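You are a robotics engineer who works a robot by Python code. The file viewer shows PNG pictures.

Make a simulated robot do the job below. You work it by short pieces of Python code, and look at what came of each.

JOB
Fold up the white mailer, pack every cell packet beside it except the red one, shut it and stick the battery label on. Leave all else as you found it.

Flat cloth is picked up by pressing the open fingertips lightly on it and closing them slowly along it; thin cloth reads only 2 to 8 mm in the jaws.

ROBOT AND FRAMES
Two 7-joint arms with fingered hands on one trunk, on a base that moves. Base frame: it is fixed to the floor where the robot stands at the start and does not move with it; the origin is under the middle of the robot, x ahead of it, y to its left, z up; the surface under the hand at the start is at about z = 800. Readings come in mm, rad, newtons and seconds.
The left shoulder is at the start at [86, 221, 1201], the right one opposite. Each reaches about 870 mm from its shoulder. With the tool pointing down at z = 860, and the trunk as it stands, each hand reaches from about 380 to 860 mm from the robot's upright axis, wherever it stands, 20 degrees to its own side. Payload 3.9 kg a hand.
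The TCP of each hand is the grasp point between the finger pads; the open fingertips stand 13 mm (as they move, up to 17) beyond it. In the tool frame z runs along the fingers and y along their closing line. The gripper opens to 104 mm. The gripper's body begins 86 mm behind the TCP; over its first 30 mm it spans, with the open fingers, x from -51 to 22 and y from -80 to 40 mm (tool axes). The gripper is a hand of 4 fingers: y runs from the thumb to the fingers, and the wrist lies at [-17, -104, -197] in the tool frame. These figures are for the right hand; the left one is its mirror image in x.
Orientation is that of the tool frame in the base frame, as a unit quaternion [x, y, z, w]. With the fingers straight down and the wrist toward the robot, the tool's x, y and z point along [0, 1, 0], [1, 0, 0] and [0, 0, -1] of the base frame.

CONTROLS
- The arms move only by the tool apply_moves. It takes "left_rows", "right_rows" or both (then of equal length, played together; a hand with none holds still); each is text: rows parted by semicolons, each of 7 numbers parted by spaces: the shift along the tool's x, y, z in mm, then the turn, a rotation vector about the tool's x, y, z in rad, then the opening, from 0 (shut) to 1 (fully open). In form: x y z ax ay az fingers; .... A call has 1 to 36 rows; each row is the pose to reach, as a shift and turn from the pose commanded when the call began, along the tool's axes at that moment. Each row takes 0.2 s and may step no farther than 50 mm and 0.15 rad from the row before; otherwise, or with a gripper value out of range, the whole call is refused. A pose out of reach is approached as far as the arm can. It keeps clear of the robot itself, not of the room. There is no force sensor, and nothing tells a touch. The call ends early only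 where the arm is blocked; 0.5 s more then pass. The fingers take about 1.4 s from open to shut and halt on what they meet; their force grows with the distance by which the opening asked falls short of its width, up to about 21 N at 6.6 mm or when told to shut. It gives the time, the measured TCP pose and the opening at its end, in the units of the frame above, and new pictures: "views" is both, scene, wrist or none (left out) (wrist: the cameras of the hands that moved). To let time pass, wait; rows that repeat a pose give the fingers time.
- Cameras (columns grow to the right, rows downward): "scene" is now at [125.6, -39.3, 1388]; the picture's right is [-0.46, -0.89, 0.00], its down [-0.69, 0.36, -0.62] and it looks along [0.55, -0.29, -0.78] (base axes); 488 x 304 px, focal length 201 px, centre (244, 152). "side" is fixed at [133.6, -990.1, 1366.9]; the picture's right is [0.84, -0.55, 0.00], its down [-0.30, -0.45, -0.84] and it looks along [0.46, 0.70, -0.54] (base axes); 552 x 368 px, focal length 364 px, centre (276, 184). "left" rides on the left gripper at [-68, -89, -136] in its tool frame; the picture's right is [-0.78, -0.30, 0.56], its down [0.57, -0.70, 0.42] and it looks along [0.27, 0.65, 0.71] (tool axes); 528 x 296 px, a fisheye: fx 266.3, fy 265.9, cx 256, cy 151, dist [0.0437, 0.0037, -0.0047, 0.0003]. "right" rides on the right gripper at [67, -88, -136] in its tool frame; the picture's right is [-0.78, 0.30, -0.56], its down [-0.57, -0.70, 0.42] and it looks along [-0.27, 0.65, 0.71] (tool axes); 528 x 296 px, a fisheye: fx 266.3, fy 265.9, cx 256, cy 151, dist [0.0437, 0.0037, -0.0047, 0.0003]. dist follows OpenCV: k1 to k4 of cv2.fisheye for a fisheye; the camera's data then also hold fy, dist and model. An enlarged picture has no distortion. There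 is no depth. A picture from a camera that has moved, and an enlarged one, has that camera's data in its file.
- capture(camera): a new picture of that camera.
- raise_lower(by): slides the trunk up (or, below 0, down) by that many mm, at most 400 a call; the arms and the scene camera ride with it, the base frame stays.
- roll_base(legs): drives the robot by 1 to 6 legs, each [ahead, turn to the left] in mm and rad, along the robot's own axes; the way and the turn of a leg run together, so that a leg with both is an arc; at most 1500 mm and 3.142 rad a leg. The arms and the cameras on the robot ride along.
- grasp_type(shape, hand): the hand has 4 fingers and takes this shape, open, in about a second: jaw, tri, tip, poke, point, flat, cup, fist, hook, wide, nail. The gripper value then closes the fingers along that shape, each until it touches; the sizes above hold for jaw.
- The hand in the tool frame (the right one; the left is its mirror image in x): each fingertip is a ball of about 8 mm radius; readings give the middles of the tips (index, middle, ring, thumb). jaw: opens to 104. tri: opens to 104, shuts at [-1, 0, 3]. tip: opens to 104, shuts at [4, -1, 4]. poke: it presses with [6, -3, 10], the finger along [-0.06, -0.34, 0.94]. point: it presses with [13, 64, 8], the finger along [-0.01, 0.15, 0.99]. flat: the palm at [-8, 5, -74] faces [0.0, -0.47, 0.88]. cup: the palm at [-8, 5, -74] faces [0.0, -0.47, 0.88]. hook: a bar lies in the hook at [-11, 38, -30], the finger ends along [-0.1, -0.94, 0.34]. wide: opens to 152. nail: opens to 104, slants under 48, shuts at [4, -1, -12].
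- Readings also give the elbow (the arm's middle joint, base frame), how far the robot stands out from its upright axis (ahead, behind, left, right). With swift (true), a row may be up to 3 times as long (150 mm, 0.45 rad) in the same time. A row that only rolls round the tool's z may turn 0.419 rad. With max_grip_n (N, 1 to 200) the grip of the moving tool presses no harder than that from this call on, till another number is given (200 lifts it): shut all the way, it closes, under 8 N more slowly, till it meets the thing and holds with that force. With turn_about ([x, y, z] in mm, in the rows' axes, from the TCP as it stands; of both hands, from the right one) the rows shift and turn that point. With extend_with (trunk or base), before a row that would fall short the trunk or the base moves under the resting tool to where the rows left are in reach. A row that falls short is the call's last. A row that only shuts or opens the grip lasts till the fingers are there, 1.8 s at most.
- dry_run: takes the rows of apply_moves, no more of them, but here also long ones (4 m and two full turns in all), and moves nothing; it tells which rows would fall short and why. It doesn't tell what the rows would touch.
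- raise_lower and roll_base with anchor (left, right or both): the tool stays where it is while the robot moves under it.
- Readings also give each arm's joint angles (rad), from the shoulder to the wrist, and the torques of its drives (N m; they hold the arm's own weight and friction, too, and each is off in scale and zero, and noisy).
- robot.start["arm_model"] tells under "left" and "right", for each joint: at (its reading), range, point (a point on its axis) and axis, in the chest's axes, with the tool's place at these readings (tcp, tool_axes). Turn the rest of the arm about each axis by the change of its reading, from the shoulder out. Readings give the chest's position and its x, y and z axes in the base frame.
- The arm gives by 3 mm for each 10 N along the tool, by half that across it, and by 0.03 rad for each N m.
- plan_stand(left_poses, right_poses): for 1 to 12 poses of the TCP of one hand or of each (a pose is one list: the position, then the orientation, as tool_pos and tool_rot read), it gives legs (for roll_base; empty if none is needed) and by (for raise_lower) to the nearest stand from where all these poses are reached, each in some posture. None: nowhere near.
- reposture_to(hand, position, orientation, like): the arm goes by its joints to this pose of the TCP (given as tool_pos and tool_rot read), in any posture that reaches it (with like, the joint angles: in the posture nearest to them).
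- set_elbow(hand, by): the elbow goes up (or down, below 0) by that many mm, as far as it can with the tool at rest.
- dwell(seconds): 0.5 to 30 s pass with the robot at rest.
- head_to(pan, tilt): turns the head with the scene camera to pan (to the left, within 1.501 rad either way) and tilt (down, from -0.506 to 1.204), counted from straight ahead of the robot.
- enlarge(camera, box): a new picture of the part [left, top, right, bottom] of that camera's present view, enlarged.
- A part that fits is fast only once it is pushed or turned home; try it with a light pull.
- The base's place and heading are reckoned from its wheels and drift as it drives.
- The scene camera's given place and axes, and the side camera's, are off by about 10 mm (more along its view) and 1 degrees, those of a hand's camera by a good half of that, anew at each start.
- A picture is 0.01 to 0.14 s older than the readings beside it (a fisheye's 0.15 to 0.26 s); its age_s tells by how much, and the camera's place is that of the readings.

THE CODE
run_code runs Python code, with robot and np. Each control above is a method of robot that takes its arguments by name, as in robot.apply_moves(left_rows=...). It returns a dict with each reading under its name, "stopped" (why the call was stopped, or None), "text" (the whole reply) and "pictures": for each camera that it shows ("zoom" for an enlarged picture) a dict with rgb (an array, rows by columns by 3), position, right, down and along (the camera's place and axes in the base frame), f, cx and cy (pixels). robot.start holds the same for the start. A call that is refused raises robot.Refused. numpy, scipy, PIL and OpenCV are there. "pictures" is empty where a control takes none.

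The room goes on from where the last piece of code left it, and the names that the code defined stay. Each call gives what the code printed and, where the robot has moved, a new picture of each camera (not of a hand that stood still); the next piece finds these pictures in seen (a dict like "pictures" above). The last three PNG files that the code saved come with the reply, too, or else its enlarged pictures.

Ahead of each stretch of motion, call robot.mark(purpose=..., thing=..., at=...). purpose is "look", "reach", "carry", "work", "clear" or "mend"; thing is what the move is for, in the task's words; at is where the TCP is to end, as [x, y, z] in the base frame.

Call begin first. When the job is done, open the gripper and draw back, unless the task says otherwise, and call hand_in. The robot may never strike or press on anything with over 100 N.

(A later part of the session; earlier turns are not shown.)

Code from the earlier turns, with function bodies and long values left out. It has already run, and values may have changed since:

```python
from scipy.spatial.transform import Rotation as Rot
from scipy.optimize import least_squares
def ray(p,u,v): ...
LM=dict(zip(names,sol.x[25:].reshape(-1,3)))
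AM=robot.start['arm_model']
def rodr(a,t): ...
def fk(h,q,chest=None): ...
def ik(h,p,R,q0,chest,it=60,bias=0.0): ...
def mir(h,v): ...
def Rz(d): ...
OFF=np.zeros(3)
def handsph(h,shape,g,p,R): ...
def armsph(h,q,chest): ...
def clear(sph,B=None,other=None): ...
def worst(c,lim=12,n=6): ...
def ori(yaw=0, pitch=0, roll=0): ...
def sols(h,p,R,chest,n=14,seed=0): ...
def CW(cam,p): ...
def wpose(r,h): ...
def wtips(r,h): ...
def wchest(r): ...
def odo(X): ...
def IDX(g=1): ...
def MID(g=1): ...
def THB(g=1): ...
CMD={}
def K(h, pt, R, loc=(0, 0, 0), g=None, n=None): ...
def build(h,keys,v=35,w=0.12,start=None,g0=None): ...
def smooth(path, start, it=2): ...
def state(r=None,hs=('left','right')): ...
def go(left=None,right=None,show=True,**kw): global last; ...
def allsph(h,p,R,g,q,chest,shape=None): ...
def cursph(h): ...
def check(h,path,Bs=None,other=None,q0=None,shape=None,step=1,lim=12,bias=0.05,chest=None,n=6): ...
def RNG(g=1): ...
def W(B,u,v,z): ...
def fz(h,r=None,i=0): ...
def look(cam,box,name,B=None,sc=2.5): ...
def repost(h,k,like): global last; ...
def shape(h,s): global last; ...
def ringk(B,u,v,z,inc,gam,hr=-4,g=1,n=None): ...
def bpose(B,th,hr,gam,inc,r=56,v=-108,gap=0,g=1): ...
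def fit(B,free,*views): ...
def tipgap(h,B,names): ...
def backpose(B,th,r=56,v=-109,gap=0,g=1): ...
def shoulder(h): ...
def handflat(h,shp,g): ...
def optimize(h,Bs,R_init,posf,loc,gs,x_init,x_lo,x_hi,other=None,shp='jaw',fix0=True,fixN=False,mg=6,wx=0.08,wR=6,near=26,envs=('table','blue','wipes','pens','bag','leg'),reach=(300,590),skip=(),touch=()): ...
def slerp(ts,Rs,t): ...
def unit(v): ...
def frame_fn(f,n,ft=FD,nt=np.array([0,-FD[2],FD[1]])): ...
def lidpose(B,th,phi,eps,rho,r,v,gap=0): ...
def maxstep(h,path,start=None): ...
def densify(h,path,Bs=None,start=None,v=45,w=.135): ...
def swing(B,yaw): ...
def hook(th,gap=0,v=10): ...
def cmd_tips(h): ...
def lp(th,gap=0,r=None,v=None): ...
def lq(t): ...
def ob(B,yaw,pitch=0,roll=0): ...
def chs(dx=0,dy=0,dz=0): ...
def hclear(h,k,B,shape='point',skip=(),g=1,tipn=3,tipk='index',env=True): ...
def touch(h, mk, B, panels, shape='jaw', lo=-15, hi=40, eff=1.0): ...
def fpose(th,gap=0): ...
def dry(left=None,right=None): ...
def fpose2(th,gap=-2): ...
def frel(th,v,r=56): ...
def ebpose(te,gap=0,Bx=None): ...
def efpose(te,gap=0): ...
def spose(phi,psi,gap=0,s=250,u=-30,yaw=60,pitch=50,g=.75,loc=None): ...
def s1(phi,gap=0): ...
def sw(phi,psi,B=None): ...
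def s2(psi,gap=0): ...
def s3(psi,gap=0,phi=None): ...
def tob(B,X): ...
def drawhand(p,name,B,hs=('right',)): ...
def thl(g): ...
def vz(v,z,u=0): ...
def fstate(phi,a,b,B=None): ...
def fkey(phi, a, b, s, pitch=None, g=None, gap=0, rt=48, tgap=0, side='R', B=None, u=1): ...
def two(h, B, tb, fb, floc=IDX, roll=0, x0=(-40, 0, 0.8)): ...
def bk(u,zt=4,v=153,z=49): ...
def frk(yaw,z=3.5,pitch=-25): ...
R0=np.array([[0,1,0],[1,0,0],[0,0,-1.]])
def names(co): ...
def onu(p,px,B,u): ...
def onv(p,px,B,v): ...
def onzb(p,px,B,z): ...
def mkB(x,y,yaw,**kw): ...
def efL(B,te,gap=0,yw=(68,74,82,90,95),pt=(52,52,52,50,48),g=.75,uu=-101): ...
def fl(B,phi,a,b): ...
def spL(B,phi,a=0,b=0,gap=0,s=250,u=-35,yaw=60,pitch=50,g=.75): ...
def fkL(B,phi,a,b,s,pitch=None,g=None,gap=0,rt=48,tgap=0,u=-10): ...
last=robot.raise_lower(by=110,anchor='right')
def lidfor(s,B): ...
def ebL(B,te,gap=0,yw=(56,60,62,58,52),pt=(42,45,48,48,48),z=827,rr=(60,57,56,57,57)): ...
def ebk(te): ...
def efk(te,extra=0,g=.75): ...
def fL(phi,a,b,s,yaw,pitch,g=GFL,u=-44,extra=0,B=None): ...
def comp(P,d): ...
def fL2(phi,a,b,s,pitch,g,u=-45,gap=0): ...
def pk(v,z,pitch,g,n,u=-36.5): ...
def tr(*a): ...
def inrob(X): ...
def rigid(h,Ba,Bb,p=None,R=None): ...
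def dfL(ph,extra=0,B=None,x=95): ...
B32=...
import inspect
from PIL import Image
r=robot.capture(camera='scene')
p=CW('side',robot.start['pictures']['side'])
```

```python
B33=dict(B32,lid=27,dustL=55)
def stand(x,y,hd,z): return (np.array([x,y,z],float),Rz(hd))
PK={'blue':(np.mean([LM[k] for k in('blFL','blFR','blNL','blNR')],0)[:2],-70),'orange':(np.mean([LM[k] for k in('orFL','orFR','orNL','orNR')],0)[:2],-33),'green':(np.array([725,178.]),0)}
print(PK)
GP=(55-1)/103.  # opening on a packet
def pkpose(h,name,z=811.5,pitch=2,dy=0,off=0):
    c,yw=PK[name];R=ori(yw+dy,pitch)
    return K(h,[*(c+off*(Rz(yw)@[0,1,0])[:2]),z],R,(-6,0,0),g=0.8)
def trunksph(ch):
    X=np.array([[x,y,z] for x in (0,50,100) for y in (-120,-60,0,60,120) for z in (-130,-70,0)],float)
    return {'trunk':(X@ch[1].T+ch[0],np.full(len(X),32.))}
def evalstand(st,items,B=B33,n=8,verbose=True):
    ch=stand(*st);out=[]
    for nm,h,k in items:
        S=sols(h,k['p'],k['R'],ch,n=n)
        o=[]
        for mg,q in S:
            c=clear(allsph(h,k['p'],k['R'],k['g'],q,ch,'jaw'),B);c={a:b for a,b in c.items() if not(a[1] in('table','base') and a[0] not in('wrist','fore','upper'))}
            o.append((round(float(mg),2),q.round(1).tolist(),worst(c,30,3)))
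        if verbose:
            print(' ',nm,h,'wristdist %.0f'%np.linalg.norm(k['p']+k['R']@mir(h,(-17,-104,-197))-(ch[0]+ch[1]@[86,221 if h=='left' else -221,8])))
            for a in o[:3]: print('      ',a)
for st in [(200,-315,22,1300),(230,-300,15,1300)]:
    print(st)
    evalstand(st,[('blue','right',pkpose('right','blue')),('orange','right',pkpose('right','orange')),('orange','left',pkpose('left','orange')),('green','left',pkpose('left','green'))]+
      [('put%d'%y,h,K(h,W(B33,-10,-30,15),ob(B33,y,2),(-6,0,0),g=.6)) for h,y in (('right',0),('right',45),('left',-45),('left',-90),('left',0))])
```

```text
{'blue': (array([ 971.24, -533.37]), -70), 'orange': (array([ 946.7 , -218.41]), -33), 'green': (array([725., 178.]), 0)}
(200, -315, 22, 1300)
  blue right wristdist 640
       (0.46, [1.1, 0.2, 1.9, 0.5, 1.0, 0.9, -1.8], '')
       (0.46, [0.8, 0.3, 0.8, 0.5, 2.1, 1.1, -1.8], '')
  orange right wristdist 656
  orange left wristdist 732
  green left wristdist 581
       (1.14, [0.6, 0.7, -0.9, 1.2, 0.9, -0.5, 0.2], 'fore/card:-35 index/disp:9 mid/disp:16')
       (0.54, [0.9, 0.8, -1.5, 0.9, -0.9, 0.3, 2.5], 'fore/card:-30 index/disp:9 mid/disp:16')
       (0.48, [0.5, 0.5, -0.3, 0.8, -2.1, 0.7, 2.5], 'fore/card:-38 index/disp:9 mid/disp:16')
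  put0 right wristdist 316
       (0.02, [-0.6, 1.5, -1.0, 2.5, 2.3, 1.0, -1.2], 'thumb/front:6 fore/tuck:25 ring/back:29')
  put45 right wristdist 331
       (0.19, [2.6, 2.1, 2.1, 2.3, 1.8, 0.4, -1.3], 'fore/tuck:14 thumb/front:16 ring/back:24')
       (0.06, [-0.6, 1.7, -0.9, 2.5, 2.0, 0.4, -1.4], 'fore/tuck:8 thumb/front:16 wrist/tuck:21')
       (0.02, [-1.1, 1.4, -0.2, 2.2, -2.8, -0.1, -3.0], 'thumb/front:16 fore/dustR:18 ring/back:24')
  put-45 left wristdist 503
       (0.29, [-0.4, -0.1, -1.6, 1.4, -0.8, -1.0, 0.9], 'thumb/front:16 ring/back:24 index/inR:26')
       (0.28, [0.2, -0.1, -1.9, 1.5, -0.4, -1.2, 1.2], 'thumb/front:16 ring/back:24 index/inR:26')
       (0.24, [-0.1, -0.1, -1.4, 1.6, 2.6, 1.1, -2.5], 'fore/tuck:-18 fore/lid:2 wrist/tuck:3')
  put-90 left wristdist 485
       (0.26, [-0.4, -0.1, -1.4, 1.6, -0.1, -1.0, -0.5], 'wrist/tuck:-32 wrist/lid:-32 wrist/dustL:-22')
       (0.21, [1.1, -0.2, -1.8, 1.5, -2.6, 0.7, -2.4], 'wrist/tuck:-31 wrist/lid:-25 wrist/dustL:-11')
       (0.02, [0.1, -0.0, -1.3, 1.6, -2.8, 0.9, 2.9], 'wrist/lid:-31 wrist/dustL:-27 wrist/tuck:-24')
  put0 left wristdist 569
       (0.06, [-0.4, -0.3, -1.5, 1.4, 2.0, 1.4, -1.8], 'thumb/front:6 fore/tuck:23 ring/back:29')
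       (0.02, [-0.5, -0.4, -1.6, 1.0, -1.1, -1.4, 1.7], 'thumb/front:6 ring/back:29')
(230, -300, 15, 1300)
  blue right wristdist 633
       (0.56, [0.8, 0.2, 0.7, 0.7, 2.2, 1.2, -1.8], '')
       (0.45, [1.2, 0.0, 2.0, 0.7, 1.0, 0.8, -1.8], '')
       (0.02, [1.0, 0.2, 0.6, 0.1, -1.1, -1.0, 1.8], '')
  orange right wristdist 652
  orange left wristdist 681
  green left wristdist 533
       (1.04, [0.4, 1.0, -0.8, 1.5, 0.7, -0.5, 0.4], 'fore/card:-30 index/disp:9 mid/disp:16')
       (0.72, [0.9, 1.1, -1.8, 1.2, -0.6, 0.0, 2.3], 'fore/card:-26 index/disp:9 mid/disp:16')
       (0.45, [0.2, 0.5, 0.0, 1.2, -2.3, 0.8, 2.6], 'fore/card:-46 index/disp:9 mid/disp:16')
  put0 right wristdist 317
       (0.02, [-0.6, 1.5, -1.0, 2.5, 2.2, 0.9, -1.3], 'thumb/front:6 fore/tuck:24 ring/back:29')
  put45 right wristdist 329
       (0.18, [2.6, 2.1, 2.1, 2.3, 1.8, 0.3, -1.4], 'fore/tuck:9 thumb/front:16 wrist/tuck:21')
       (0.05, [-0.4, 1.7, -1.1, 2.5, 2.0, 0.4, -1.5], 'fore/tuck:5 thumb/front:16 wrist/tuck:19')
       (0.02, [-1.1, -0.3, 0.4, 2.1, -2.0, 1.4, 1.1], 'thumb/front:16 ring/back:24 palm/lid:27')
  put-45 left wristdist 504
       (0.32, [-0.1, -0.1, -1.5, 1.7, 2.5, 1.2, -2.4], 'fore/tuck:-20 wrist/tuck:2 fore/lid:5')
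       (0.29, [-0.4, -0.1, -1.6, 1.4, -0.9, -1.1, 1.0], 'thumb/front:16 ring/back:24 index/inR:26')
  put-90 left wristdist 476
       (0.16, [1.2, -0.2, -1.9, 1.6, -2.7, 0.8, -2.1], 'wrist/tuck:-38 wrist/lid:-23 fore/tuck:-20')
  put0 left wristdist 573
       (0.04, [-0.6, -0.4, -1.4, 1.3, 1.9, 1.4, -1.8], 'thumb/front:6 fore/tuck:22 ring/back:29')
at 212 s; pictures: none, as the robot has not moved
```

```python
def nullv(h,q,ch):
    pp,RR,P,A=fk(h,q,ch);J=np.vstack([np.cross(A,pp-P).T/300,A.T]);return np.linalg.svd(J)[2][-1]
def swivel(h,p,R,q,ch,n=30,st=0.12):
    out=[(0,q.copy())];m=AM[h]
    for sg in (1,-1):
        qq=q.copy();d=nullv(h,qq,ch)*sg
        for i in range(n):
            d2=nullv(h,qq,ch);d=d2*np.sign(d2@d)
            qq,e=ik(h,p,R,qq+d*st,ch,it=8)
            if e>1 or np.minimum(qq-m['lo'],m['hi']-qq).min()<0.08: break
            out.append((sg*(i+1),qq.copy()))
    return sorted(out,key=lambda a:a[0])
def armclear(h,q,ch,B):
    c=clear(armsph(h,q,ch),B);k=min(c,key=c.get);return c[k],k
def baseclear(st):
    x,y,hd,z=st;Rr_=Rz(hd)[:2,:2]
    def rd(P,lo,hi):
        L=(np.array(P,float)-[x,y])@Rr_;return np.linalg.norm(np.maximum(0,np.maximum(np.array(lo)-L,L-np.array(hi))),axis=1).min()
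    leg=[[295,-550],[355,-550],[295,-612]]+[[a,-570] for a in range(355,1000,30)]
    edge=[[267,a] for a in range(-634,400,10)]
    return round(rd(leg,(-235,-190),(235,190))),round(rd(edge,(-235,-103),(-65,103)))
def line(hd,d,z,o=(-95,-435)): return (o[0]+d*np.cos(np.radians(hd)),o[1]+d*np.sin(np.radians(hd)),hd,z)
def best(h,k,ch,q0,B=B33):
    q,e=ik(h,k['p'],k['R'],q0,ch,it=80,bias=.1)
    wd=np.linalg.norm(k['p']+k['R']@mir(h,(-17,-104,-197))-(ch[0]+ch[1]@[86,221 if h=='left' else -221,8]))
    if e>1.5: return 'wd %.0f no'%wd
    S=[(armclear(h,qq,ch,B),qq) for i,qq in swivel(h,k['p'],k['R'],q,ch)[::2]]
    (c,nm),qq=max(S,key=lambda a:a[0][0]);return 'wd %.0f clear %.0f %s q %s'%(wd,c,nm,qq.round(1))
for hd in (22,26):
  for d in (330,370):
    for z in (1304,):
        st=line(hd,d,z);ch=stand(*st);print(np.round(st),'base',baseclear(st))
        print('   blue',best('right',pkpose('right','blue'),ch,[.8,.5,-.8,1.,1,-.8,0]))
        print('   orange',best('right',pkpose('right','orange'),ch,[.8,.5,-.8,1.,1,-.8,0]))
        print('   green',best('left',pkpose('left','green'),ch,[.6,.7,-.9,1.2,.9,-.5,.2]))
```

```text
[ 211. -311.   22. 1304.] base (63, 78)
   blue wd 632 clear 89 ('wrist', 'wall') q [ 0.8  0.4 -0.4  0.4 -0.  -1.2  1.8]
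   orange wd 648 no
   green wd 573 clear 16 ('fore', 'card') q [ 1.1 -0.3  1.6  1.  -0.4 -1.  -1.3]
[ 248. -296.   22. 1304.] base (63, 41)
   blue wd 599 clear 89 ('wrist', 'wall') q [ 0.5  0.6 -0.5  0.9  0.1 -1.4  1.9]
   orange wd 614 clear 123 ('wrist', 'table') q [ 1.4  0.2 -2.5  1.   1.4 -0.9  2.3]
   green wd 541 clear -18 ('fore', 'card') q [ 1.   1.  -1.7  1.1 -1.1  0.1  2.7]
[ 202. -290.   26. 1304.] base (84, 79)
   blue wd 628 clear 89 ('wrist', 'wall') q [ 0.7  0.5 -0.4  0.5  0.1 -1.2  1.8]
   orange wd 631 clear 121 ('fore', 'table') q [ 1.3  0.3 -2.5  0.8  1.5 -0.8  2.2]
   green wd 583 clear -28 ('fore', 'card') q [ 0.8  0.7 -1.3  1.2  0.9 -0.4  0.4]
[ 238. -273.   26. 1304.] base (84, 43)
   blue wd 596 clear 89 ('wrist', 'wall') q [ 0.4  0.7 -0.5  0.9  0.1 -1.4  1.9]
   orange wd 596 clear 123 ('wrist', 'table') q [ 1.4  0.4 -2.4  1.1  1.3 -0.9  2.4]
   green wd 550 clear -13 ('fore', 'card') q [ 1.1  0.8 -1.9  1.1 -0.9  0.1  2.7]
at 212 s; pictures: none, as the robot has not moved
```

```python
pp,RR,P,A=fk('left',np.array([0,0,0,0.03,0,0,0.]),stand(0,0,0,0));print(P.round(),A.round(2),pp.round())
def best2(h,k,ch,B=B33,n=6,top=3):
    wd=np.linalg.norm(k['p']+k['R']@mir(h,(-17,-104,-197))-(ch[0]+ch[1]@[86,221 if h=='left' else -221,8]))
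    if wd>642: return ['wd %.0f no'%wd]
    o=[];done=[]
    for mg,q in sols(h,k['p'],k['R'],ch,n=n):
        if any(np.abs(q-a).max()<.3 for a in done): continue
        S=swivel(h,k['p'],k['R'],q,ch,n=26,st=.15);done+=[a for i,a in S]
        S=[(armclear(h,qq,ch,B),qq) for i,qq in S[::2] if np.minimum(qq-AM[h]['lo'],AM[h]['hi']-qq).min()>.15]
        if S:
            (c,nm),qq=max(S,key=lambda a:a[0][0]);o.append((round(c),nm,qq.round(1).tolist(),fk(h,qq,ch)[2][3].round().tolist()))
    return ['wd %.0f'%wd]+sorted(o,key=lambda a:-a[0])[:top]
for st in [line(26,365,1350),line(26,365,1400),line(30,380,1400),line(30,380,1440),line(34,400,1440)]:
    print(np.round(st),baseclear(st))
    for a in best2('left',pkpose('left','green',pitch=1),stand(*st)): print('    ',a)
```

```text
[[  70.  154.    0.]
 [  70.  223.    0.]
 [  70.  223.  -87.]
 [ 100.  223. -289.]
 [  73.  223. -399.]
 [  80.  285. -631.]
 [  82.  285. -686.]] [[ 0.   -0.96 -0.3 ]
 [ 1.   -0.    0.  ]
 [-0.    0.    1.  ]
 [-0.   -1.    0.  ]
 [-0.03  0.    1.  ]
 [-0.   -1.    0.  ]
 [-0.03  0.    1.  ]] [  52.  268. -852.]
[ 233. -275.   26. 1350.] (84, 47)
     wd 582
     (-23, ('fore', 'card'), [0.9, 0.7, -1.6, 0.9, -1.0, 0.2, 2.5], [349.0, 179.0, 1220.0])
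     (-23, ('fore', 'card'), [0.9, 0.7, -1.6, 0.8, -1.1, 0.2, 2.6], [346.0, 178.0, 1216.0])
[ 233. -275.   26. 1400.] (84, 47)
     wd 613
     (81, ('fore', 'card'), [1.1, -0.1, 2.1, 0.6, -0.7, -0.6, -1.5], [455.0, 14.0, 1254.0])
     (-27, ('fore', 'card'), [0.8, 0.6, -1.6, 0.9, 0.7, -0.1, 0.8], [352.0, 147.0, 1232.0])
[ 234. -245.   30. 1400.] (105, 38)
     wd 614
     (-13, ('fore', 'card'), [0.6, -0.2, 0.3, 0.7, 0.1, -0.7, -0.7], [364.0, 14.0, 1170.0])
     (-28, ('fore', 'card'), [0.8, 0.5, -1.5, 0.9, 0.7, -0.2, 0.7], [338.0, 158.0, 1217.0])
[ 234. -245.   30. 1440.] (105, 38)
     wd 641
     (51, ('fore', 'card'), [0.9, 0.1, -1.9, 0.3, 2.4, -0.2, -0.7], [404.0, 76.0, 1261.0])
[ 237. -211.   34. 1440.] (123, 27)
     wd 641
     (37, ('fore', 'card'), [0.9, -0.0, -1.6, 0.2, 2.0, -0.2, -0.5], [394.0, 73.0, 1253.0])
at 212 s; pictures: none, as the robot has not moved
```

```python
def ikfix(h,p,R,q0,ch,j=6):
    m=AM[h];idx=[i for i in range(7) if i!=j]
    def res(x):
        q=np.array(q0,float);q[idx]=x;pp,RR,_,_=fk(h,q,ch);return np.r_[(p-pp)/300,Rot.from_matrix(R@RR.T).as_rotvec()]
    s_=least_squares(res,np.clip(np.array(q0,float)[idx],m['lo'][idx]+.06,m['hi'][idx]-.06),bounds=(m['lo'][idx]+.05,m['hi'][idx]-.05),max_nfev=40)
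    q=np.array(q0,float);q[idx]=s_.x;return q,np.linalg.norm(s_.fun)*300
def allsol(h,k,ch,n=40,seed=1):
    rng=np.random.default_rng(seed);m=AM[h];out=[]
    for i in range(n):
        q,e=ik(h,k['p'],k['R'],rng.uniform(m['lo']*.9+m['hi']*.1,m['hi']*.9+m['lo']*.1),ch,it=40)
        if e<1 and all(np.abs(q-o).max()>.25 for o in out): out.append(q)
    return out
import time
for st in [line(26,365,1304),line(22,365,1340)]:
    ch=stand(*st);k=pkpose('left','green',pitch=1);t0=time.time();S=allsol('left',k,ch,n=120)
    print(np.round(st),len(S),time.time()-t0)
    for c,q in sorted([(armclear('left',q,ch,B33),q) for q in S],key=lambda a:-a[0][0])[:14]: print('   %.0f'%c[0],q.round(1),fk('left',q,ch)[2][3].round())
```

```text
[ 233. -275.   26. 1304.] 22 2.2415552139282227
   95 [ 1.5  0.5 -2.5  1.  -2.  -0.2 -1.8] [ 450.  135. 1301.]
   95 [ 1.5 -0.2  2.5  1.  -0.9 -0.7 -1.7] [ 500.  -21. 1252.]
   94 [ 1.5  0.6 -2.4  1.1 -2.6 -0.  -1.4] [ 439.  148. 1299.]
   91 [ 1.5  0.6 -2.3  1.1 -2.8  0.  -1.2] [ 439.  149. 1300.]
   74 [ 1.5  0.5 -2.4  1.3  2.8  0.2 -0.5] [ 449.  137. 1308.]
   73 [ 1.4 -0.3  2.2  1.1 -0.7 -0.8 -1.5] [ 490.  -51. 1218.]
   21 [ 1.4 -0.3  2.5  1.3  2.6  0.8  1.1] [ 491.  -58. 1220.]
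   -11 [ 1.1  0.8 -1.9  1.1 -0.9  0.1  2.7] [ 360.  200. 1234.]
   -15 [ 1.   0.8 -1.6  1.  -1.4  0.2  2.9] [ 340.  201. 1208.]
   -23 [ 1.2  0.8 -2.   1.1 -0.4 -0.   2.2] [ 364.  200. 1241.]
   -29 [ 1.2  0.8 -2.   1.2 -0.1 -0.1  1.9] [ 360.  202. 1240.]
   -30 [ 0.9  0.9 -1.5  1.4  0.7 -0.4  0.8] [ 318.  203. 1189.]
   -32 [ 1.   0.9 -1.8  1.3  0.5 -0.2  1.2] [ 339.  206. 1218.]
   -32 [ 1.1  0.9 -1.9  1.3  0.3 -0.1  1.5] [ 351.  205. 1232.]
[ 243. -298.   22. 1340.] 26 2.1762828826904297
   95 [ 1.4  0.6 -2.5  0.9 -1.9 -0.2 -2. ] [ 464.  122. 1305.]
   95 [ 1.4  0.7 -2.4  1.  -2.2 -0.1 -1.8] [ 453.  134. 1303.]
   95 [ 1.4 -0.   2.5  1.  -0.8 -0.7 -1.8] [ 517.  -14. 1265.]
   93 [ 1.3  0.7 -2.2  1.1 -2.8 -0.  -1.4] [ 442.  145. 1301.]
   76 [ 1.4  0.7 -2.3  1.2  2.7  0.2 -0.5] [ 452.  136. 1310.]
   68 [ 1.4  0.6 -2.5  1.2  2.5  0.2 -0.2] [ 465.  123. 1315.]
   59 [ 1.1 -0.3  1.8  1.  -0.5 -0.9 -1.5] [ 491.  -67. 1200.]
   31 [ 1.3 -0.2  2.5  1.2  2.7  0.9  1.1] [ 508.  -56. 1231.]
   10 [ 1.1 -0.3  2.1  1.2  2.8  0.9  1.3] [ 481.  -78. 1185.]
   -24 [ 0.8  0.9 -1.5  1.  -1.1  0.2  2.6] [ 345.  175. 1214.]
   -27 [ 0.9  0.9 -1.8  1.  -0.6  0.1  2.2] [ 358.  179. 1234.]
   -29 [ 0.6  0.8 -1.   0.9 -1.6  0.4  2.7] [ 320.  159. 1175.]
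   -29 [ 0.7  0.9 -1.4  1.3  0.7 -0.3  0.7] [ 329.  177. 1206.]
   -30 [ 0.6  0.8 -1.1  1.3  0.8 -0.4  0.4] [ 310.  163. 1175.]
at 212 s; pictures: none, as the robot has not moved
```

```python
def listsol(h,k,st,n=120,top=16,flt=None,B=B33):
    ch=stand(*st);S=allsol(h,k,ch,n=n)
    wd=np.linalg.norm(k['p']+k['R']@mir(h,(-17,-104,-197))-(ch[0]+ch[1]@[70,223 if h=='left' else -223,0]))
    print(np.round(st),h,'base',baseclear(st),'wd %.0f'%wd)
    for q in sorted([q for q in S if flt is None or flt(q)],key=lambda q:q[2])[:top]: 
        c=armclear(h,q,ch,B);print('   %.0f'%c[0],c[1],q.round(1),fk(h,q,ch)[2][3].round())
for st in [(285,-310,5,1330),(265,-310,14,1340)]:
    listsol('left',pkpose('left','green',pitch=1),st,flt=lambda q:q[2]<.5 and abs(q[4])<2.2)
    listsol('right',pkpose('right','blue',pitch=2),st,flt=lambda q:q[2]<.5 and abs(q[4])<2.2,top=4)
listsol('right',pkpose('right','green',pitch=1),(180,-200,40,1304),flt=lambda q:q[2]<.5 and abs(q[4])<2.2)
```

```text
[ 285 -310    5 1330] left base (50, 38) wd 507
   88 ('fore', 'card') [ 1.2  1.3 -2.3  1.3 -1.6 -0.3 -2.6] [ 491.  173. 1324.]
   78 ('fore', 'card') [ 0.9  1.4 -1.9  1.3 -1.9 -0.1 -2.5] [ 457.  187. 1309.]
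   -31 ('fore', 'card') [ 0.2  1.3 -1.1  1.4 -0.4 -0.1  1.8] [ 366.  195. 1244.]
   -22 ('fore', 'card') [ 0.2  1.3 -1.1  1.4 -0.8  0.   2.3] [ 370.  195. 1245.]
   -33 ('fore', 'card') [ 0.2  1.3 -1.1  1.5 -0.1 -0.1  1.6] [ 361.  194. 1240.]
   -17 ('fore', 'card') [ 0.1  1.3 -0.9  1.3 -1.3  0.1  2.6] [ 359.  191. 1231.]
   -31 ('fore', 'card') [ 0.   1.3 -0.9  1.6  0.3 -0.2  1. ] [ 341.  188. 1220.]
   -29 ('fore', 'card') [-0.   1.2 -0.7  1.6  0.5 -0.3  0.7] [ 326.  179. 1201.]
   -32 ('fore', 'card') [-0.1  1.  -0.4  1.6  0.7 -0.5  0.3] [ 306.  156. 1165.]
   -42 ('fore', 'card') [-0.2  0.8 -0.2  1.6  0.7 -0.6  0. ] [ 293.  115. 1120.]
   -35 ('fore', 'card') [-0.2  0.5  0.   1.6  0.7 -0.8 -0.2] [ 298.   63. 1081.]
   -43 ('fore', 'card') [-0.2  0.6  0.2  1.3 -2.1  0.8  2.5] [ 303.   76. 1088.]
[ 285 -310    5 1330] right base (50, 38) wd 645
   88 ('wrist', 'wall') [ 1.   0.  -2.5  0.1  1.9 -1.   2. ] [ 606. -459. 1153.]
   87 ('wrist', 'wall') [ 1.2  0.3 -2.2  0.7  1.4 -1.   2.3] [ 657. -512. 1222.]
   87 ('wrist', 'wall') [ 1.1  0.3 -1.8  0.6  1.  -1.2  2.2] [ 644. -529. 1196.]
   88 ('wrist', 'wall') [ 1.   0.3 -1.5  0.6  0.7 -1.2  2.1] [ 631. -526. 1175.]
[ 265 -310   14 1340] left base (50, 40) wd 544
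   93 ('fore', 'card') [ 1.3  1.  -2.3  1.1 -1.9 -0.2 -2.3] [ 470.  156. 1314.]
   -27 ('fore', 'card') [ 0.7  1.1 -1.5  1.2 -0.6  0.   2.1] [ 365.  187. 1241.]
   -33 ('fore', 'card') [ 0.6  1.1 -1.5  1.3  0.  -0.1  1.5] [ 357.  187. 1237.]
   -22 ('fore', 'card') [ 0.6  1.1 -1.4  1.2 -1.   0.1  2.5] [ 360.  185. 1234.]
   -32 ('fore', 'card') [ 0.5  1.1 -1.4  1.4  0.3 -0.2  1.1] [ 346.  186. 1227.]
   -21 ('fore', 'card') [ 0.5  1.1 -1.2  1.1 -1.2  0.2  2.6] [ 350.  182. 1221.]
   -29 ('fore', 'card') [ 0.4  1.1 -1.1  1.4  0.6 -0.3  0.7] [ 326.  177. 1201.]
   -35 ('fore', 'card') [ 0.2  0.9 -0.6  1.4  0.7 -0.5  0.2] [ 299.  140. 1146.]
   -42 ('fore', 'card') [ 0.1  0.6 -0.3  1.4  0.7 -0.7 -0.1] [ 295.   81. 1096.]
   -37 ('fore', 'card') [ 0.1  0.6 -0.1  1.1 -2.1  0.7  2.5] [ 302.  102. 1111.]
   -34 ('fore', 'card') [ 0.1  0.3  0.   1.4  0.6 -0.9 -0.4] [ 312.   30. 1071.]
   -50 ('fore', 'card') [ 0.2  0.   0.4  1.4  0.3 -1.  -0.7] [ 365.  -46. 1063.]
[ 265 -310   14 1340] right base (50, 40) wd 637
   60 ('fore', 'wall') [ 1.1  0.4 -2.5  0.3 -1.1  0.9 -1.3] [ 663. -490. 1220.]
   86 ('wrist', 'wall') [ 1.2  0.5 -2.3  0.8  1.5 -1.   2.4] [ 674. -503. 1244.]
   59 ('fore', 'wall') [ 1.1  0.4 -2.1  0.3 -1.6  1.  -1.3] [ 661. -494. 1216.]
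   87 ('wrist', 'wall') [ 1.   0.6 -1.8  0.8  1.  -1.1  2.3] [ 655. -535. 1208.]
[ 180 -200   40 1304] right base (152, 71) wd 624
   95 ('wrist', 'card') [ 1.4 -0.  -2.5  0.5 -1.3  0.8 -1.4] [ 541.  -77. 1234.]
   46 ('fore', 'card') [ 1.5  0.  -2.5  1.   1.5 -0.8  2.3] [ 545.  -72. 1255.]
   54 ('fore', 'card') [ 1.4  0.1 -2.3  1.   1.2 -0.9  2.3] [ 568.  -96. 1235.]
   95 ('wrist', 'card') [ 1.4  0.1 -2.3  0.5 -1.6  0.9 -1.4] [ 550.  -86. 1227.]
   95 ('wrist', 'card') [ 1.3  0.1 -2.   0.5 -1.9  1.  -1.4] [ 558.  -96. 1218.]
   57 ('fore', 'card') [ 1.2  0.2 -1.9  0.9  0.9 -1.1  2.2] [ 579. -124. 1200.]
   53 ('fore', 'card') [ 1.   0.2 -1.5  0.9  0.5 -1.2  2. ] [ 565. -146. 1154.]
   26 ('fore', 'card') [ 0.9  0.1 -1.2  0.8  0.3 -1.2  1.8] [ 542. -152. 1126.]
   -24 ('fore', 'card') [ 0.7 -0.1 -0.7  0.7 -0.2 -1.2  1.6] [ 495. -142. 1103.]
   -46 ('fore', 'card') [ 0.7 -0.2 -0.4  0.6 -0.5 -1.1  1.5] [ 468. -129. 1103.]
   -44 ('fore', 'card') [ 0.7 -0.3 -0.1  0.5 -0.8 -1.1  1.5] [ 452. -117. 1108.]
   -56 ('fore', 'card') [ 0.7 -0.4  0.2  0.5 -1.1 -1.   1.4] [ 443. -108. 1114.]
at 212 s; pictures: none, as the robot has not moved
```

```python
nat=lambda q:-2.0<q[2]<0.2 and abs(q[4])<2.2
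for st in [(285,-310,8,1300),(280,-330,12,1300)]:
    listsol('left',pkpose('left','orange',pitch=2),st,flt=nat,n=50,top=8)
    listsol('right',pkpose('right','blue',pitch=2),st,flt=nat,n=50,top=8)
listsol('right',pkpose('right','green',pitch=1),(205,-200,45,1300),flt=nat,n=60)
```

```text
[ 285 -310    8 1300] left base (49, 32) wd 616
   123 ('wrist', 'table') [ 1.2  0.4 -2.   1.   1.  -0.2  0.9] [ 607.  -16. 1211.]
   90 ('upper', 'card') [ 1.1  0.3 -1.5  0.6 -1.2  0.4  2.6] [ 588.  -19. 1169.]
   81 ('upper', 'card') [ 1.   0.4 -1.5  1.   1.  -0.4  0.4] [ 579.   -4. 1162.]
   36 ('upper', 'card') [ 0.8  0.3 -1.1  1.   0.8 -0.6  0.1] [ 553.  -21. 1119.]
   5 ('upper', 'card') [ 0.7  0.1 -0.7  0.9  0.6 -0.7 -0.1] [ 534.  -53. 1093.]
   29 ('upper', 'card') [ 0.8  0.2 -0.5  0.6 -2.2  0.6  2.5] [ 550.  -43. 1111.]
   -11 ('upper', 'card') [ 0.6 -0.1 -0.2  0.9  0.3 -0.8 -0.4] [ 521. -116. 1083.]
   -3 ('upper', 'card') [ 0.7 -0.3  0.1  0.8  0.1 -0.9 -0.6] [ 523. -152. 1094.]
[ 285 -310    8 1300] right base (49, 32) wd 620
   52 ('fore', 'wall') [ 1.2  0.5 -1.8  0.6 -1.9  1.1 -1.2] [ 676. -542. 1215.]
   54 ('fore', 'wall') [ 1.1  0.5 -1.6  0.6 -2.2  1.2 -1.2] [ 671. -552. 1204.]
   87 ('wrist', 'wall') [ 1.   0.6 -1.5  0.9  0.7 -1.3  2.2] [ 647. -578. 1166.]
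   88 ('wrist', 'wall') [ 0.8  0.5 -1.1  0.9  0.5 -1.4  2.1] [ 628. -569. 1133.]
   89 ('wrist', 'wall') [ 0.7  0.4 -0.9  0.8  0.2 -1.4  2. ] [ 614. -552. 1113.]
   88 ('upper', 'tuck') [ 0.7  0.2 -0.5  0.7 -0.2 -1.4  1.8] [ 599. -516. 1095.]
   89 ('wrist', 'wall') [ 0.7 -0.   0.2  0.6 -0.8 -1.3  1.7] [ 593. -464. 1096.]
[ 280 -330   12 1300] left base (28, 29) wd 633
   94 ('upper', 'card') [ 1.2  0.2 -2.   0.5 -0.4  0.3  2.2] [ 577.  -55. 1181.]
   117 ('upper', 'card') [ 1.2  0.3 -1.9  0.9  1.5 -0.2  0.3] [ 587.  -49. 1206.]
   80 ('upper', 'card') [ 1.1  0.3 -1.5  0.9  1.2 -0.4  0.2] [ 567.  -39. 1168.]
   69 ('upper', 'card') [ 1.   0.2 -1.4  0.4 -1.2  0.4  2.3] [ 564.  -63. 1156.]
   53 ('upper', 'card') [ 1.   0.2 -1.3  0.8  1.1 -0.5  0. ] [ 553.  -45. 1144.]
   18 ('upper', 'card') [ 0.8  0.1 -0.8  0.8  0.8 -0.7 -0.2] [ 534.  -74. 1114.]
   43 ('upper', 'card') [ 0.9  0.1 -0.5  0.4 -2.   0.6  2.3] [ 550.  -76. 1133.]
   7 ('upper', 'card') [ 0.8 -0.2 -0.2  0.7  0.4 -0.8 -0.5] [ 525. -130. 1107.]
[ 280 -330   12 1300] right base (28, 29) wd 613
   51 ('fore', 'wall') [ 1.1  0.6 -1.6  0.7 -2.2  1.2 -1.2] [ 680. -566. 1206.]
   87 ('wrist', 'wall') [ 0.9  0.6 -1.5  1.   0.7 -1.4  2.3] [ 657. -592. 1169.]
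   88 ('wrist', 'wall') [ 0.8  0.6 -1.1  0.9  0.5 -1.4  2.1] [ 636. -585. 1134.]
   84 ('upper', 'tuck') [ 0.6  0.3 -0.4  0.8 -0.2 -1.4  1.9] [ 601. -530. 1088.]
   84 ('upper', 'tuck') [ 0.6  0.1 -0.2  0.7 -0.4 -1.4  1.8] [ 595. -504. 1084.]
   89 ('wrist', 'wall') [ 0.7 -0.   0.2  0.7 -0.8 -1.3  1.7] [ 592. -472. 1088.]
[ 205 -200   45 1300] right base (121, 35) wd 595
   72 ('fore', 'card') [ 1.   0.4 -1.5  1.1  0.5 -1.3  2.1] [ 619. -153. 1149.]
   61 ('upper', 'card') [ 0.8  0.3 -1.2  1.   0.2 -1.4  1.9] [ 592. -164. 1112.]
   -12 ('upper', 'card') [ 0.6  0.  -0.7  0.9 -0.2 -1.3  1.6] [ 524. -160. 1071.]
   -52 ('upper', 'card') [ 0.5 -0.2 -0.3  0.9 -0.6 -1.2  1.5] [ 479. -143. 1066.]
   -43 ('fore', 'card') [ 0.5 -0.4  0.1  0.8 -1.  -1.1  1.4] [ 440. -118. 1077.]
at 212 s; pictures: none, as the robot has not moved
```

```python
def roll(st,legs,n=12):
    x,y,h=st[0],st[1],np.radians(st[2]);o=[]
    for d,t in legs:
        for i in range(n):
            h+=t/n/2;x+=d/n*np.cos(h);y+=d/n*np.sin(h);h+=t/n/2;o.append((x,y,np.degrees(h),st[3]))
    return o
def baseclear2(st):
    x,y,hd,z=st;Rr_=Rz(hd)[:2,:2]
    def rd(P,lo,hi,r):
        L=(np.array(P,float)-[x,y])@Rr_;return np.linalg.norm(np.maximum(0,np.maximum(np.array(lo)+r-L,L-np.array(hi)+r)),axis=1).min()-r
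    leg=[[295,-550],[355,-550],[295,-612]]+[[a,-570] for a in range(355,1000,30)]
    edge=[[267,a] for a in range(-634,400,10)];bl=[[a,-699] for a in range(-600,900,15)]
    return rd(leg,(-235,-190),(235,190),60),rd(edge,(-235,-103),(-65,103),0),rd(bl,(-235,-190),(235,190),60)
def curstand():
    t,R=wchest(last);return (t[0],t[1],np.degrees(np.arctan2(R[1,0],R[0,0])),t[2])
S0=curstand();print(np.round(S0,1))
def solvelegs(st,goal,d1):
    def res(x):
        e=roll(st,[(d1,x[0]),(x[1],x[2])])[-1];return [e[0]-goal[0],e[1]-goal[1],(e[2]-goal[2])*5]
    x=least_squares(res,[.5,300,-.3]).x;return [(d1,x[0]),(x[1],x[2])]
for d1 in (60,90,120,160,200):
    L=solvelegs(S0,(285,-310,8),d1);print(np.round(L,2).tolist(),np.min([baseclear2(s_) for s_ in roll(S0,L)],0).round())
print(tob(B32,CMD['right'][0]).round(1),Rot.from_matrix(Rz(B32['yaw']).T@CMD['right'][1]@R0.T).as_euler('zyx',degrees=True).round(1))
print(tob(B32,CMD['left'][0]).round(1),dfL(100,B=B32)[0]['p'].round(1),CMD['left'][0].round(1))
```

```text
[ -93.5 -433.1   -0.3 1303.8]
[[60.0, 0.52], [340.78, -0.37]] [49. 32. 22.]
[[90.0, 0.53], [311.14, -0.38]] [49. 32. 29.]
[[120.0, 0.54], [281.49, -0.39]] [49. 32. 35.]
[[160.0, 0.55], [241.96, -0.41]] [47. 32. 41.]
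[[200.0, 0.57], [202.44, -0.42]] [35. 32. 45.]
[ 11.  -36.4   9.2] [87.5  4.   0.3]
[ 45.4 131.  151.8] [ 392.4 -359.6  951.2] [ 401.1 -351.7  951.8]
at 212 s; pictures: none, as the robot has not moved
```

```python
ch=wchest(last);qR=np.array(last['right_joint angles'])
pm,Rm=wpose(last,'right');print(worst(clear(cursph('right'),B32),15,8))
print([tob(B32,t).round(1).tolist() for t in wtips(last,'right')])
ixl=np.array(last['right_fingertips'][0]);piv=pm+Rm@ixl
vax=Rz(B32['yaw'])@[0,1,0]
def rexit(t,dyaw,p=pm,R=Rm):
    Q=rodr(vax,-np.radians(t))@Rz(-dyaw);return piv+Q@(p-piv),Q@R
for t,dy in [(0,0),(8,0),(14,0),(20,0),(8,12),(12,12),(14,18)]:
    p,R=rexit(t,dy);q,e=ik('right',p,R,qR,ch,bias=.05)
    print(t,dy,q.round(1),tob(B32,p+R@[-17,-104,-197]).round(),worst(clear(allsph('right',p,R,.2,q,ch),B33),15,8))
```

```text
wrist/dustR:-13 wrist/tuck:-6 wrist/lid:-4 fore/tuck:-2 mid/base:-1 index/base:0 palm/lid:1 thumb/base:1
[[6.2, -17.1, 12.1], [25.0, -19.7, 12.1], [44.3, -16.9, 12.5], [11.3, -49.7, 13.6]]
0 0 [ 0.7  0.5 -0.9  1.2  1.5 -1.3 -1.3] [  39. -139.  211.] wrist/dustR:-39 wrist/lid:-37 fore/tuck:-34 wrist/tuck:-32 palm/lid:-30 palm/dustR:-30 fore/lid:-1 mid/base:-1
8 0 [ 0.6  0.6 -0.9  1.4  1.5 -1.2 -1.4] [  11. -139.  213.] wrist/tuck:-37 fore/tuck:-35 wrist/dustR:-22 wrist/lid:-19 palm/lid:-12 palm/dustR:-12 index/base:0 mid/base:2
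14 0 [ 0.6  0.6 -0.9  1.5  1.5 -1.1 -1.4] [ -10. -139.  213.] wrist/tuck:-15 fore/tuck:-13 wrist/dustR:-4 wrist/lid:-3 index/base:0 palm/lid:2 palm/dustR:2 thumb/base:2
20 0 [ 0.5  0.7 -0.8  1.6  1.4 -1.  -1.4] [ -31. -139.  210.] index/base:0 index/table:3 thumb/base:3 mid/base:5 thumb/table:6 wrist/tuck:7 mid/table:8 fore/tuck:9
8 12 [ 0.5  0.6 -0.9  1.5  1.4 -1.  -1.2] [ -15. -143.  210.] wrist/tuck:-10 fore/tuck:-7 wrist/dustR:-0 index/base:0 wrist/lid:1 thumb/base:1 mid/base:1 index/table:3
12 12 [ 0.5  0.7 -0.8  1.5  1.4 -1.  -1.2] [ -28. -143.  208.] index/base:0 thumb/base:1 mid/base:3 index/table:3 thumb/table:4 wrist/tuck:5 mid/table:6 fore/tuck:7
14 18 [ 0.4  0.7 -0.8  1.6  1.3 -0.9 -1.1] [ -48. -143.  203.] thumb/base:-0 index/base:0 thumb/table:3 index/table:3 mid/base:3 mid/table:6 ring/base:10 ring/table:13
at 212 s; pictures: none, as the robot has not moved
```

```python
S1=(280,-310,8,S0[3])
def reframe(p,R,sa,sb):
    Ra,Rb=Rz(sa[2]),Rz(sb[2]);return Rb@Ra.T@(np.array(p,float)-[sa[0],sa[1],sa[3]])+[sb[0],sb[1],sb[3]],Rb@Ra.T@R
def KK(p,R,g=None,n=None): return dict(p=np.array(p,float),R=R,loc=np.zeros(3),g=g,n=n)
hovR=reframe([960,-530,1135],ori(-70,2),S1,S0);hovL=reframe([935,-215,1135],ori(-33,2),S1,S0)
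pc,Rc=CMD['right'];upz=np.array([0,0,1.])
PR=[(pc,Rc,.2)]*3
for t,dy,dz in [(4,1,1),(8,2,1.5),(12,3,2),(15,4,2.2)]:
    p,R=rexit(t,dy,pc,Rc);PR.append((p+dz*upz,R,.2))
p,R,_=PR[-1];Bb=Rz(B32['yaw'])
tail=build('right',[KK(p+Bb@[-5,0,18],R,.2,1),KK(W(B32,-22,-38,75),ob(B32,78,0)@np.eye(3) if 0 else rodr(vax,-np.radians(13))@ob(B32,72),.2,2),
   KK(W(B32,-62,-65,150),rodr(vax,-np.radians(8))@ob(B32,62),.3,2),KK(W(B32,-62,-190,265),ob(B32,15),.55),KK(W(B32,0,-275,325),ob(B32,-42),.75),KK(*hovR,.8)],v=46,w=.145,start=(p,R),g0=.2)
PR+=smooth(tail,(p,R),1)
PL=[]
for ph,ex in [(88,0),(72,2),(58,8)]:
    k,_=dfL(ph,ex,B=B32);PL.append((k['p'],k['R'],.35))
p,R,_=PL[-1]
tail=build('left',[KK(p+Bb@[5,25,45],R,.35,2),KK([430,-290,1120],ori(-52,18),.6),KK(*hovL,.8)],v=25,w=.1,start=(p,R),g0=.35)
PL+=smooth(tail,(p,R),2)
print(len(PR),len(PL),maxstep('right',PR),maxstep('left',PL))
BsR=[dict(B33,lid=float(np.interp(i,[2,6],[7.7,27]))) for i in range(len(PR))]
qRe=check('right',PR,BsR,step=2,lim=30,n=4);qLe=check('left',PL,[dict(B33,lid=7.7 if i<4 else 27,dustL=[88,72,58][i] if i<3 else 55) for i in range(len(PL))],step=2,lim=30,n=4)
dry(left=PL,right=PR)
```

```text
32 19 (39.8, 0.142) (25.3, 0.118)
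0 [ 427. -521.  809.] [ 0.7  0.5 -0.9  1.2  1.5 -1.3 -1.4]  wrist/dustR:-11 mid/base:-7 index/base:-5 wrist/tuck:-5
2 [ 427. -521.  809.] [ 0.7  0.5 -0.9  1.2  1.6 -1.3 -1.4]  wrist/dustR:-11 mid/base:-7 index/base:-5 wrist/tuck:-5
4 [ 427. -521.  811.] [ 0.6  0.6 -0.9  1.4  1.5 -1.1 -1.4]  index/base:-4 mid/base:-3 thumb/base:-3 index/table:-1
6 [ 427. -521.  812.] [ 0.5  0.7 -0.9  1.5  1.4 -1.  -1.4]  index/base:-4 thumb/base:-2 wrist/tuck:-2 index/table:-1
8 [ 410. -528.  853.] [ 0.4  0.8 -0.8  1.8  1.4 -1.  -1.2]  wrist/tuck:21 palm/lid:22 palm/tuck:24 wrist/lid:24
10 [ 383. -553.  912.] [ 0.3  1.  -0.7  2.   1.3 -0.9 -0.9]  palm/tuck:27 palm/lid:28 ring/tuck:29 ring/lid:29
12 [ 376. -592.  969.] [ 0.2  1.1 -0.5  2.2  1.3 -0.9 -0.6]  palm/tuck:19 ring/tuck:20 ring/lid:28
14 [ 391. -631. 1008.] [ 0.2  1.2 -0.4  2.2  1.3 -0.9 -0.3]  ring/tuck:15 mid/tuck:22
16 [ 406. -670. 1046.] [ 0.2  1.3 -0.3  2.3  1.2 -1.   0. ]  
18 [ 425. -698. 1074.] [ 0.2  1.3 -0.3  2.2  1.1 -1.   0.3]  
20 [ 451. -715. 1091.] [ 0.3  1.3 -0.3  2.2  1.  -1.2  0.7]  
22 [ 476. -731. 1108.] [ 0.4  1.3 -0.4  2.2  0.9 -1.3  0.9]  
24 [ 499. -746. 1123.] [ 0.6  1.2 -0.5  2.1  0.8 -1.5  1.2]  
26 [ 514. -748. 1128.] [ 0.8  1.2 -0.7  2.   0.7 -1.6  1.4]  
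28 [ 528. -748. 1131.] [ 0.9  1.1 -0.9  1.9  0.8 -1.8  1.7]  
30 [ 541. -749. 1134.] [ 1.1  1.1 -1.   1.7  0.9 -1.9  2. ]  
31 [ 548. -749. 1135.] [ 1.2  1.  -1.1  1.6  0.9 -1.9  2.1]  
0 [ 389. -350.  951.] [ 0.2  1.1 -1.   2.   0.4  0.2  0.4]  index/dustL:-1 mid/dustL:4 ring/lid:11 ring/dustL:11
2 [ 390. -316.  953.] [ 0.   1.1 -0.8  2.   0.4  0.2  0.3]  index/dustL:9 mid/dustL:24
4 [ 389. -295.  997.] [-0.   1.3 -0.7  2.2  0.4  0.1  0.4]  
6 [ 401. -291. 1038.] [ 0.2  1.5 -0.8  2.2  0.4  0.   0.6]  
8 [ 415. -290. 1079.] [ 0.8  1.7 -1.3  2.3  0.6 -0.   0.7]  
10 [ 434. -297. 1113.] [ 1.7  1.6 -2.1  2.3  1.1 -0.1  0.5]  
12 [ 465. -326. 1124.] [ 1.7  1.5 -1.9  2.2  1.2 -0.3  0.5]  
14 [ 499. -362. 1128.] [ 1.6  1.3 -1.7  2.1  1.3 -0.4  0.6]  
16 [ 534. -398. 1131.] [ 1.6  1.1 -1.6  1.9  1.3 -0.6  0.6]  
18 [ 568. -433. 1135.] [ 1.6  0.9 -1.5  1.7  1.4 -0.7  0.5]  
dry: right hand would fall short: row 32 (row 32: joint 6 at its end (1 is at the shoulder); short by 5.0 mm and 2.897 rad; another posture of the arm reaches the last pose; with extend_with the robot looks for a place from which the rows are in reach)
left fingertips at the last pose, as now bent (base frame): [[588.0, -458.0, 1132.0], [596.0, -438.0, 1132.0], [614.0, -426.0, 1135.0], [553.0, -415.0, 1131.0]]
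right fingertips at the last pose, as now bent (base frame): [[562.0, -763.0, 1132.0], [543.0, -764.0, 1133.0], [524.0, -771.0, 1135.0], [548.0, -732.0, 1132.0]]
at 212 s; pictures: scene, side
```

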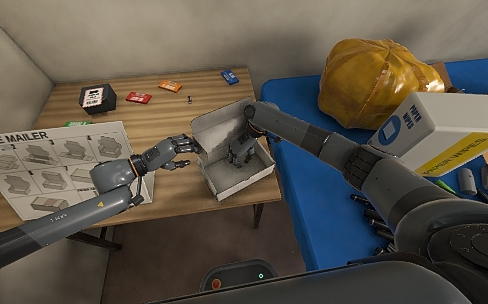

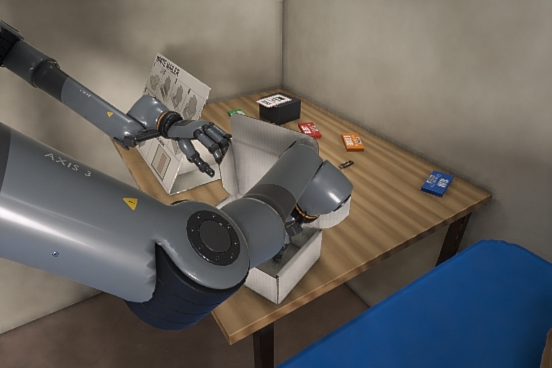

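```python
hovR=reframe([950,-530,1135],ori(-38,2),S1,S0);hovL=reframe([905,-140,1135],ori(-33,2),S1,S0)
PR=PR[:7];p,R,_=PR[-1]
tail=build('right',[KK(p+Bb@[-5,0,18],R,.2,1),KK(W(B32,-24,-38,75),rodr(vax,-np.radians(13))@ob(B32,72),.2,2),
   KK(W(B32,-66,-65,150),rodr(vax,-np.radians(8))@ob(B32,62),.3,2),KK(W(B32,-72,-195,255),ob(B32,18),.55),KK(W(B32,-10,-280,315),ob(B32,-30),.75),KK(*hovR,.8)],v=46,w=.145,start=(p,R),g0=.2)
PR+=smooth(tail,(p,R),1)
d0=CMD['left'][0]-dfL(100,B=B32)[0]['p']
PL=[]
for ph,ex in [(88,0),(72,2),(58,8)]:
    k,_=dfL(ph,ex,B=B32);PL.append((k['p']+d0*(ph-40)/60,k['R'],.35))
p,R,_=PL[-1]
tail=build('left',[KK(p+Bb@[18,20,40],R,.35,2),KK([480,-305,1105],ori(-48,16),.6),KK(*hovL,.8)],v=22,w=.1,start=(p,R),g0=.35)
PL+=smooth(tail,(p,R),2)
print(len(PR),len(PL),maxstep('right',PR),maxstep('left',PL))
BsR=[dict(B33,lid=float(np.interp(i,[2,6],[7.7,27]))) for i in range(len(PR))]
qRe=check('right',PR,BsR,step=2,lim=30,n=4);qLe=check('left',PL,[dict(B33,lid=7.7 if i<4 else 27,dustL=[88,72,58][i] if i<3 else 55) for i in range(len(PL))],step=1,lim=40,n=4)
dry(left=PL,right=PR)
```

```text
29 17 (40.2, 0.14) (23.5, 0.118)
0 [ 427. -521.  809.] [ 0.7  0.5 -0.9  1.2  1.5 -1.3 -1.4]  wrist/dustR:-11 mid/base:-7 index/base:-5 wrist/tuck:-5
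2 [ 427. -521.  809.] [ 0.7  0.5 -0.9  1.2  1.6 -1.3 -1.4]  wrist/dustR:-11 mid/base:-7 index/base:-5 wrist/tuck:-5
4 [ 427. -521.  811.] [ 0.6  0.6 -0.9  1.4  1.5 -1.1 -1.4]  index/base:-4 mid/base:-3 thumb/base:-3 index/table:-1
6 [ 427. -521.  812.] [ 0.5  0.7 -0.9  1.5  1.4 -1.  -1.4]  index/base:-4 thumb/base:-2 wrist/tuck:-2 index/table:-1
8 [ 409. -529.  853.] [ 0.4  0.8 -0.8  1.8  1.4 -1.  -1.2]  wrist/tuck:22 palm/lid:23 palm/tuck:24 wrist/lid:25
10 [ 380. -554.  912.] [ 0.3  1.  -0.7  2.1  1.3 -0.9 -0.8]  palm/tuck:30
12 [ 372. -595.  968.] [ 0.2  1.1 -0.5  2.2  1.3 -0.9 -0.6]  palm/tuck:24 ring/tuck:25
14 [ 385. -636. 1002.] [ 0.2  1.2 -0.4  2.2  1.3 -0.9 -0.3]  ring/tuck:21
16 [ 399. -678. 1038.] [ 0.1  1.3 -0.3  2.3  1.3 -1.  -0.1]  
18 [ 420. -708. 1065.] [ 0.1  1.3 -0.2  2.2  1.2 -1.   0.2]  
20 [ 449. -727. 1085.] [ 0.2  1.3 -0.3  2.2  1.  -1.1  0.6]  
22 [ 478. -746. 1105.] [ 0.4  1.3 -0.4  2.1  0.9 -1.2  0.8]  
24 [ 502. -754. 1119.] [ 0.5  1.3 -0.5  2.1  0.8 -1.4  1.1]  
26 [ 520. -751. 1127.] [ 0.7  1.2 -0.7  2.   0.7 -1.5  1.3]  
28 [ 538. -747. 1135.] [ 0.9  1.1 -0.8  1.9  0.7 -1.7  1.6]  
0 [ 396. -343.  952.] [ 0.2  1.1 -1.   2.   0.4  0.2  0.4]  index/dustL:3 mid/dustL:7 ring/lid:13 ring/dustL:15
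1 [ 391. -329.  952.] [ 0.1  1.1 -0.9  2.   0.4  0.2  0.4]  index/dustL:6 mid/dustL:17 mid/lid:26 ring/lid:30
2 [ 392. -314.  953.] [ 0.   1.1 -0.8  2.   0.4  0.2  0.3]  index/dustL:11 mid/dustL:27 mid/lid:38 index/lid:39
3 [ 398. -302.  973.] [ 0.   1.2 -0.8  2.1  0.4  0.2  0.4]  index/dustL:22 mid/dustL:38
4 [ 405. -294.  991.] [ 0.1  1.3 -0.8  2.1  0.4  0.1  0.5]  
5 [ 414. -292. 1009.] [ 0.1  1.3 -0.8  2.1  0.4  0.1  0.5]  
6 [ 425. -293. 1025.] [ 0.3  1.4 -0.8  2.2  0.5  0.   0.6]  
7 [ 436. -296. 1041.] [ 0.4  1.4 -1.   2.2  0.5 -0.   0.7]  
8 [ 447. -298. 1057.] [ 0.7  1.5 -1.1  2.2  0.6 -0.1  0.7]  
9 [ 458. -300. 1073.] [ 1.   1.5 -1.4  2.2  0.7 -0.1  0.7]  
10 [ 469. -303. 1088.] [ 1.2  1.5 -1.5  2.2  1.  -0.2  0.6]  
11 [ 481. -308. 1101.] [ 1.4  1.5 -1.6  2.2  1.2 -0.3  0.5]  
12 [ 494. -315. 1110.] [ 1.4  1.4 -1.6  2.1  1.3 -0.4  0.4]  
13 [ 508. -325. 1117.] [ 1.4  1.3 -1.5  2.1  1.3 -0.5  0.4]  
14 [ 522. -335. 1123.] [ 1.5  1.3 -1.5  2.   1.4 -0.6  0.4]  
15 [ 536. -345. 1129.] [ 1.5  1.2 -1.5  1.9  1.4 -0.7  0.4]  
16 [ 549. -355. 1135.] [ 1.5  1.1 -1.4  1.8  1.4 -0.8  0.4]  
dry: every row is in reach
at 212 s; pictures: scene, side
```

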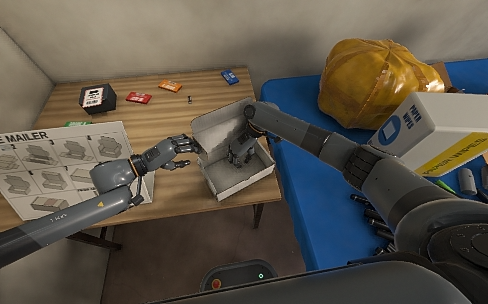

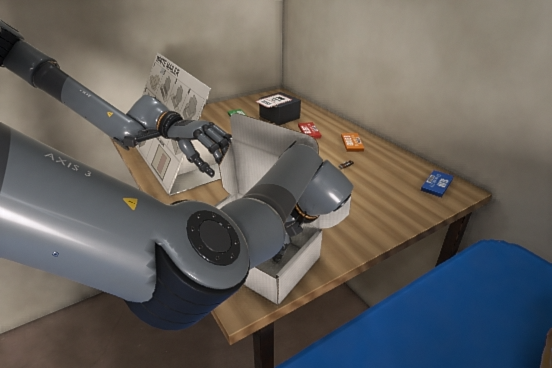

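```python
robot.mark(purpose='clear',thing='white mailer',at=odo(PR[6][0]))
go(left=PL[:7],right=PR[:7])
p=look('scene',[170,90,290,200],'c.png',B33,3.2)
```

```text
left tcp [ 421.8 -292.5 1024. ] err [-2.8  0.8 -0.8] rot err [-0.3 -0.4  0.1] w 43.5 q [ 0.22  1.38 -0.82  2.16  0.5   0.04  0.55] el [53.6, 65.2, 1237.5] 
   tips [[431.0, -318.9, 1036.8], [447.2, -306.2, 1037.0], [462.3, -291.2, 1040.9], [406.0, -273.4, 1004.3]] loc [[-9.8, 28.9, 4.0], [10.8, 29.6, 4.1], [32.0, 30.2, -0.2], [0.1, -31.5, 2.6]] tau [8.77, 6.89, 7.73, 4.59, -0.52, 1.01, 0.25]
right tcp [ 425.  -518.5  816.6] err [-1.9  2.5  4.2] rot err [ 0.2 -0.   0.2] w 20.1 q [ 0.53  0.66 -0.86  1.53  1.44 -1.   -1.35] el [148.9, -799.9, 1110.2] 
   tips [[414.1, -505.5, 813.1], [432.4, -498.6, 815.5], [449.6, -493.6, 822.8], [430.3, -534.5, 813.4]] loc [[7.9, 15.2, 2.6], [-11.6, 17.4, 4.0], [-30.6, 18.2, 0.3], [-0.6, -16.9, 2.8]] tau [9.33, 4.27, 4.74, 3.36, -0.8, 0.62, -0.13]
chest z 1304.0 clock 215.2 stopped None
at 215 s; pictures: scene, right, left, side, c.png
```

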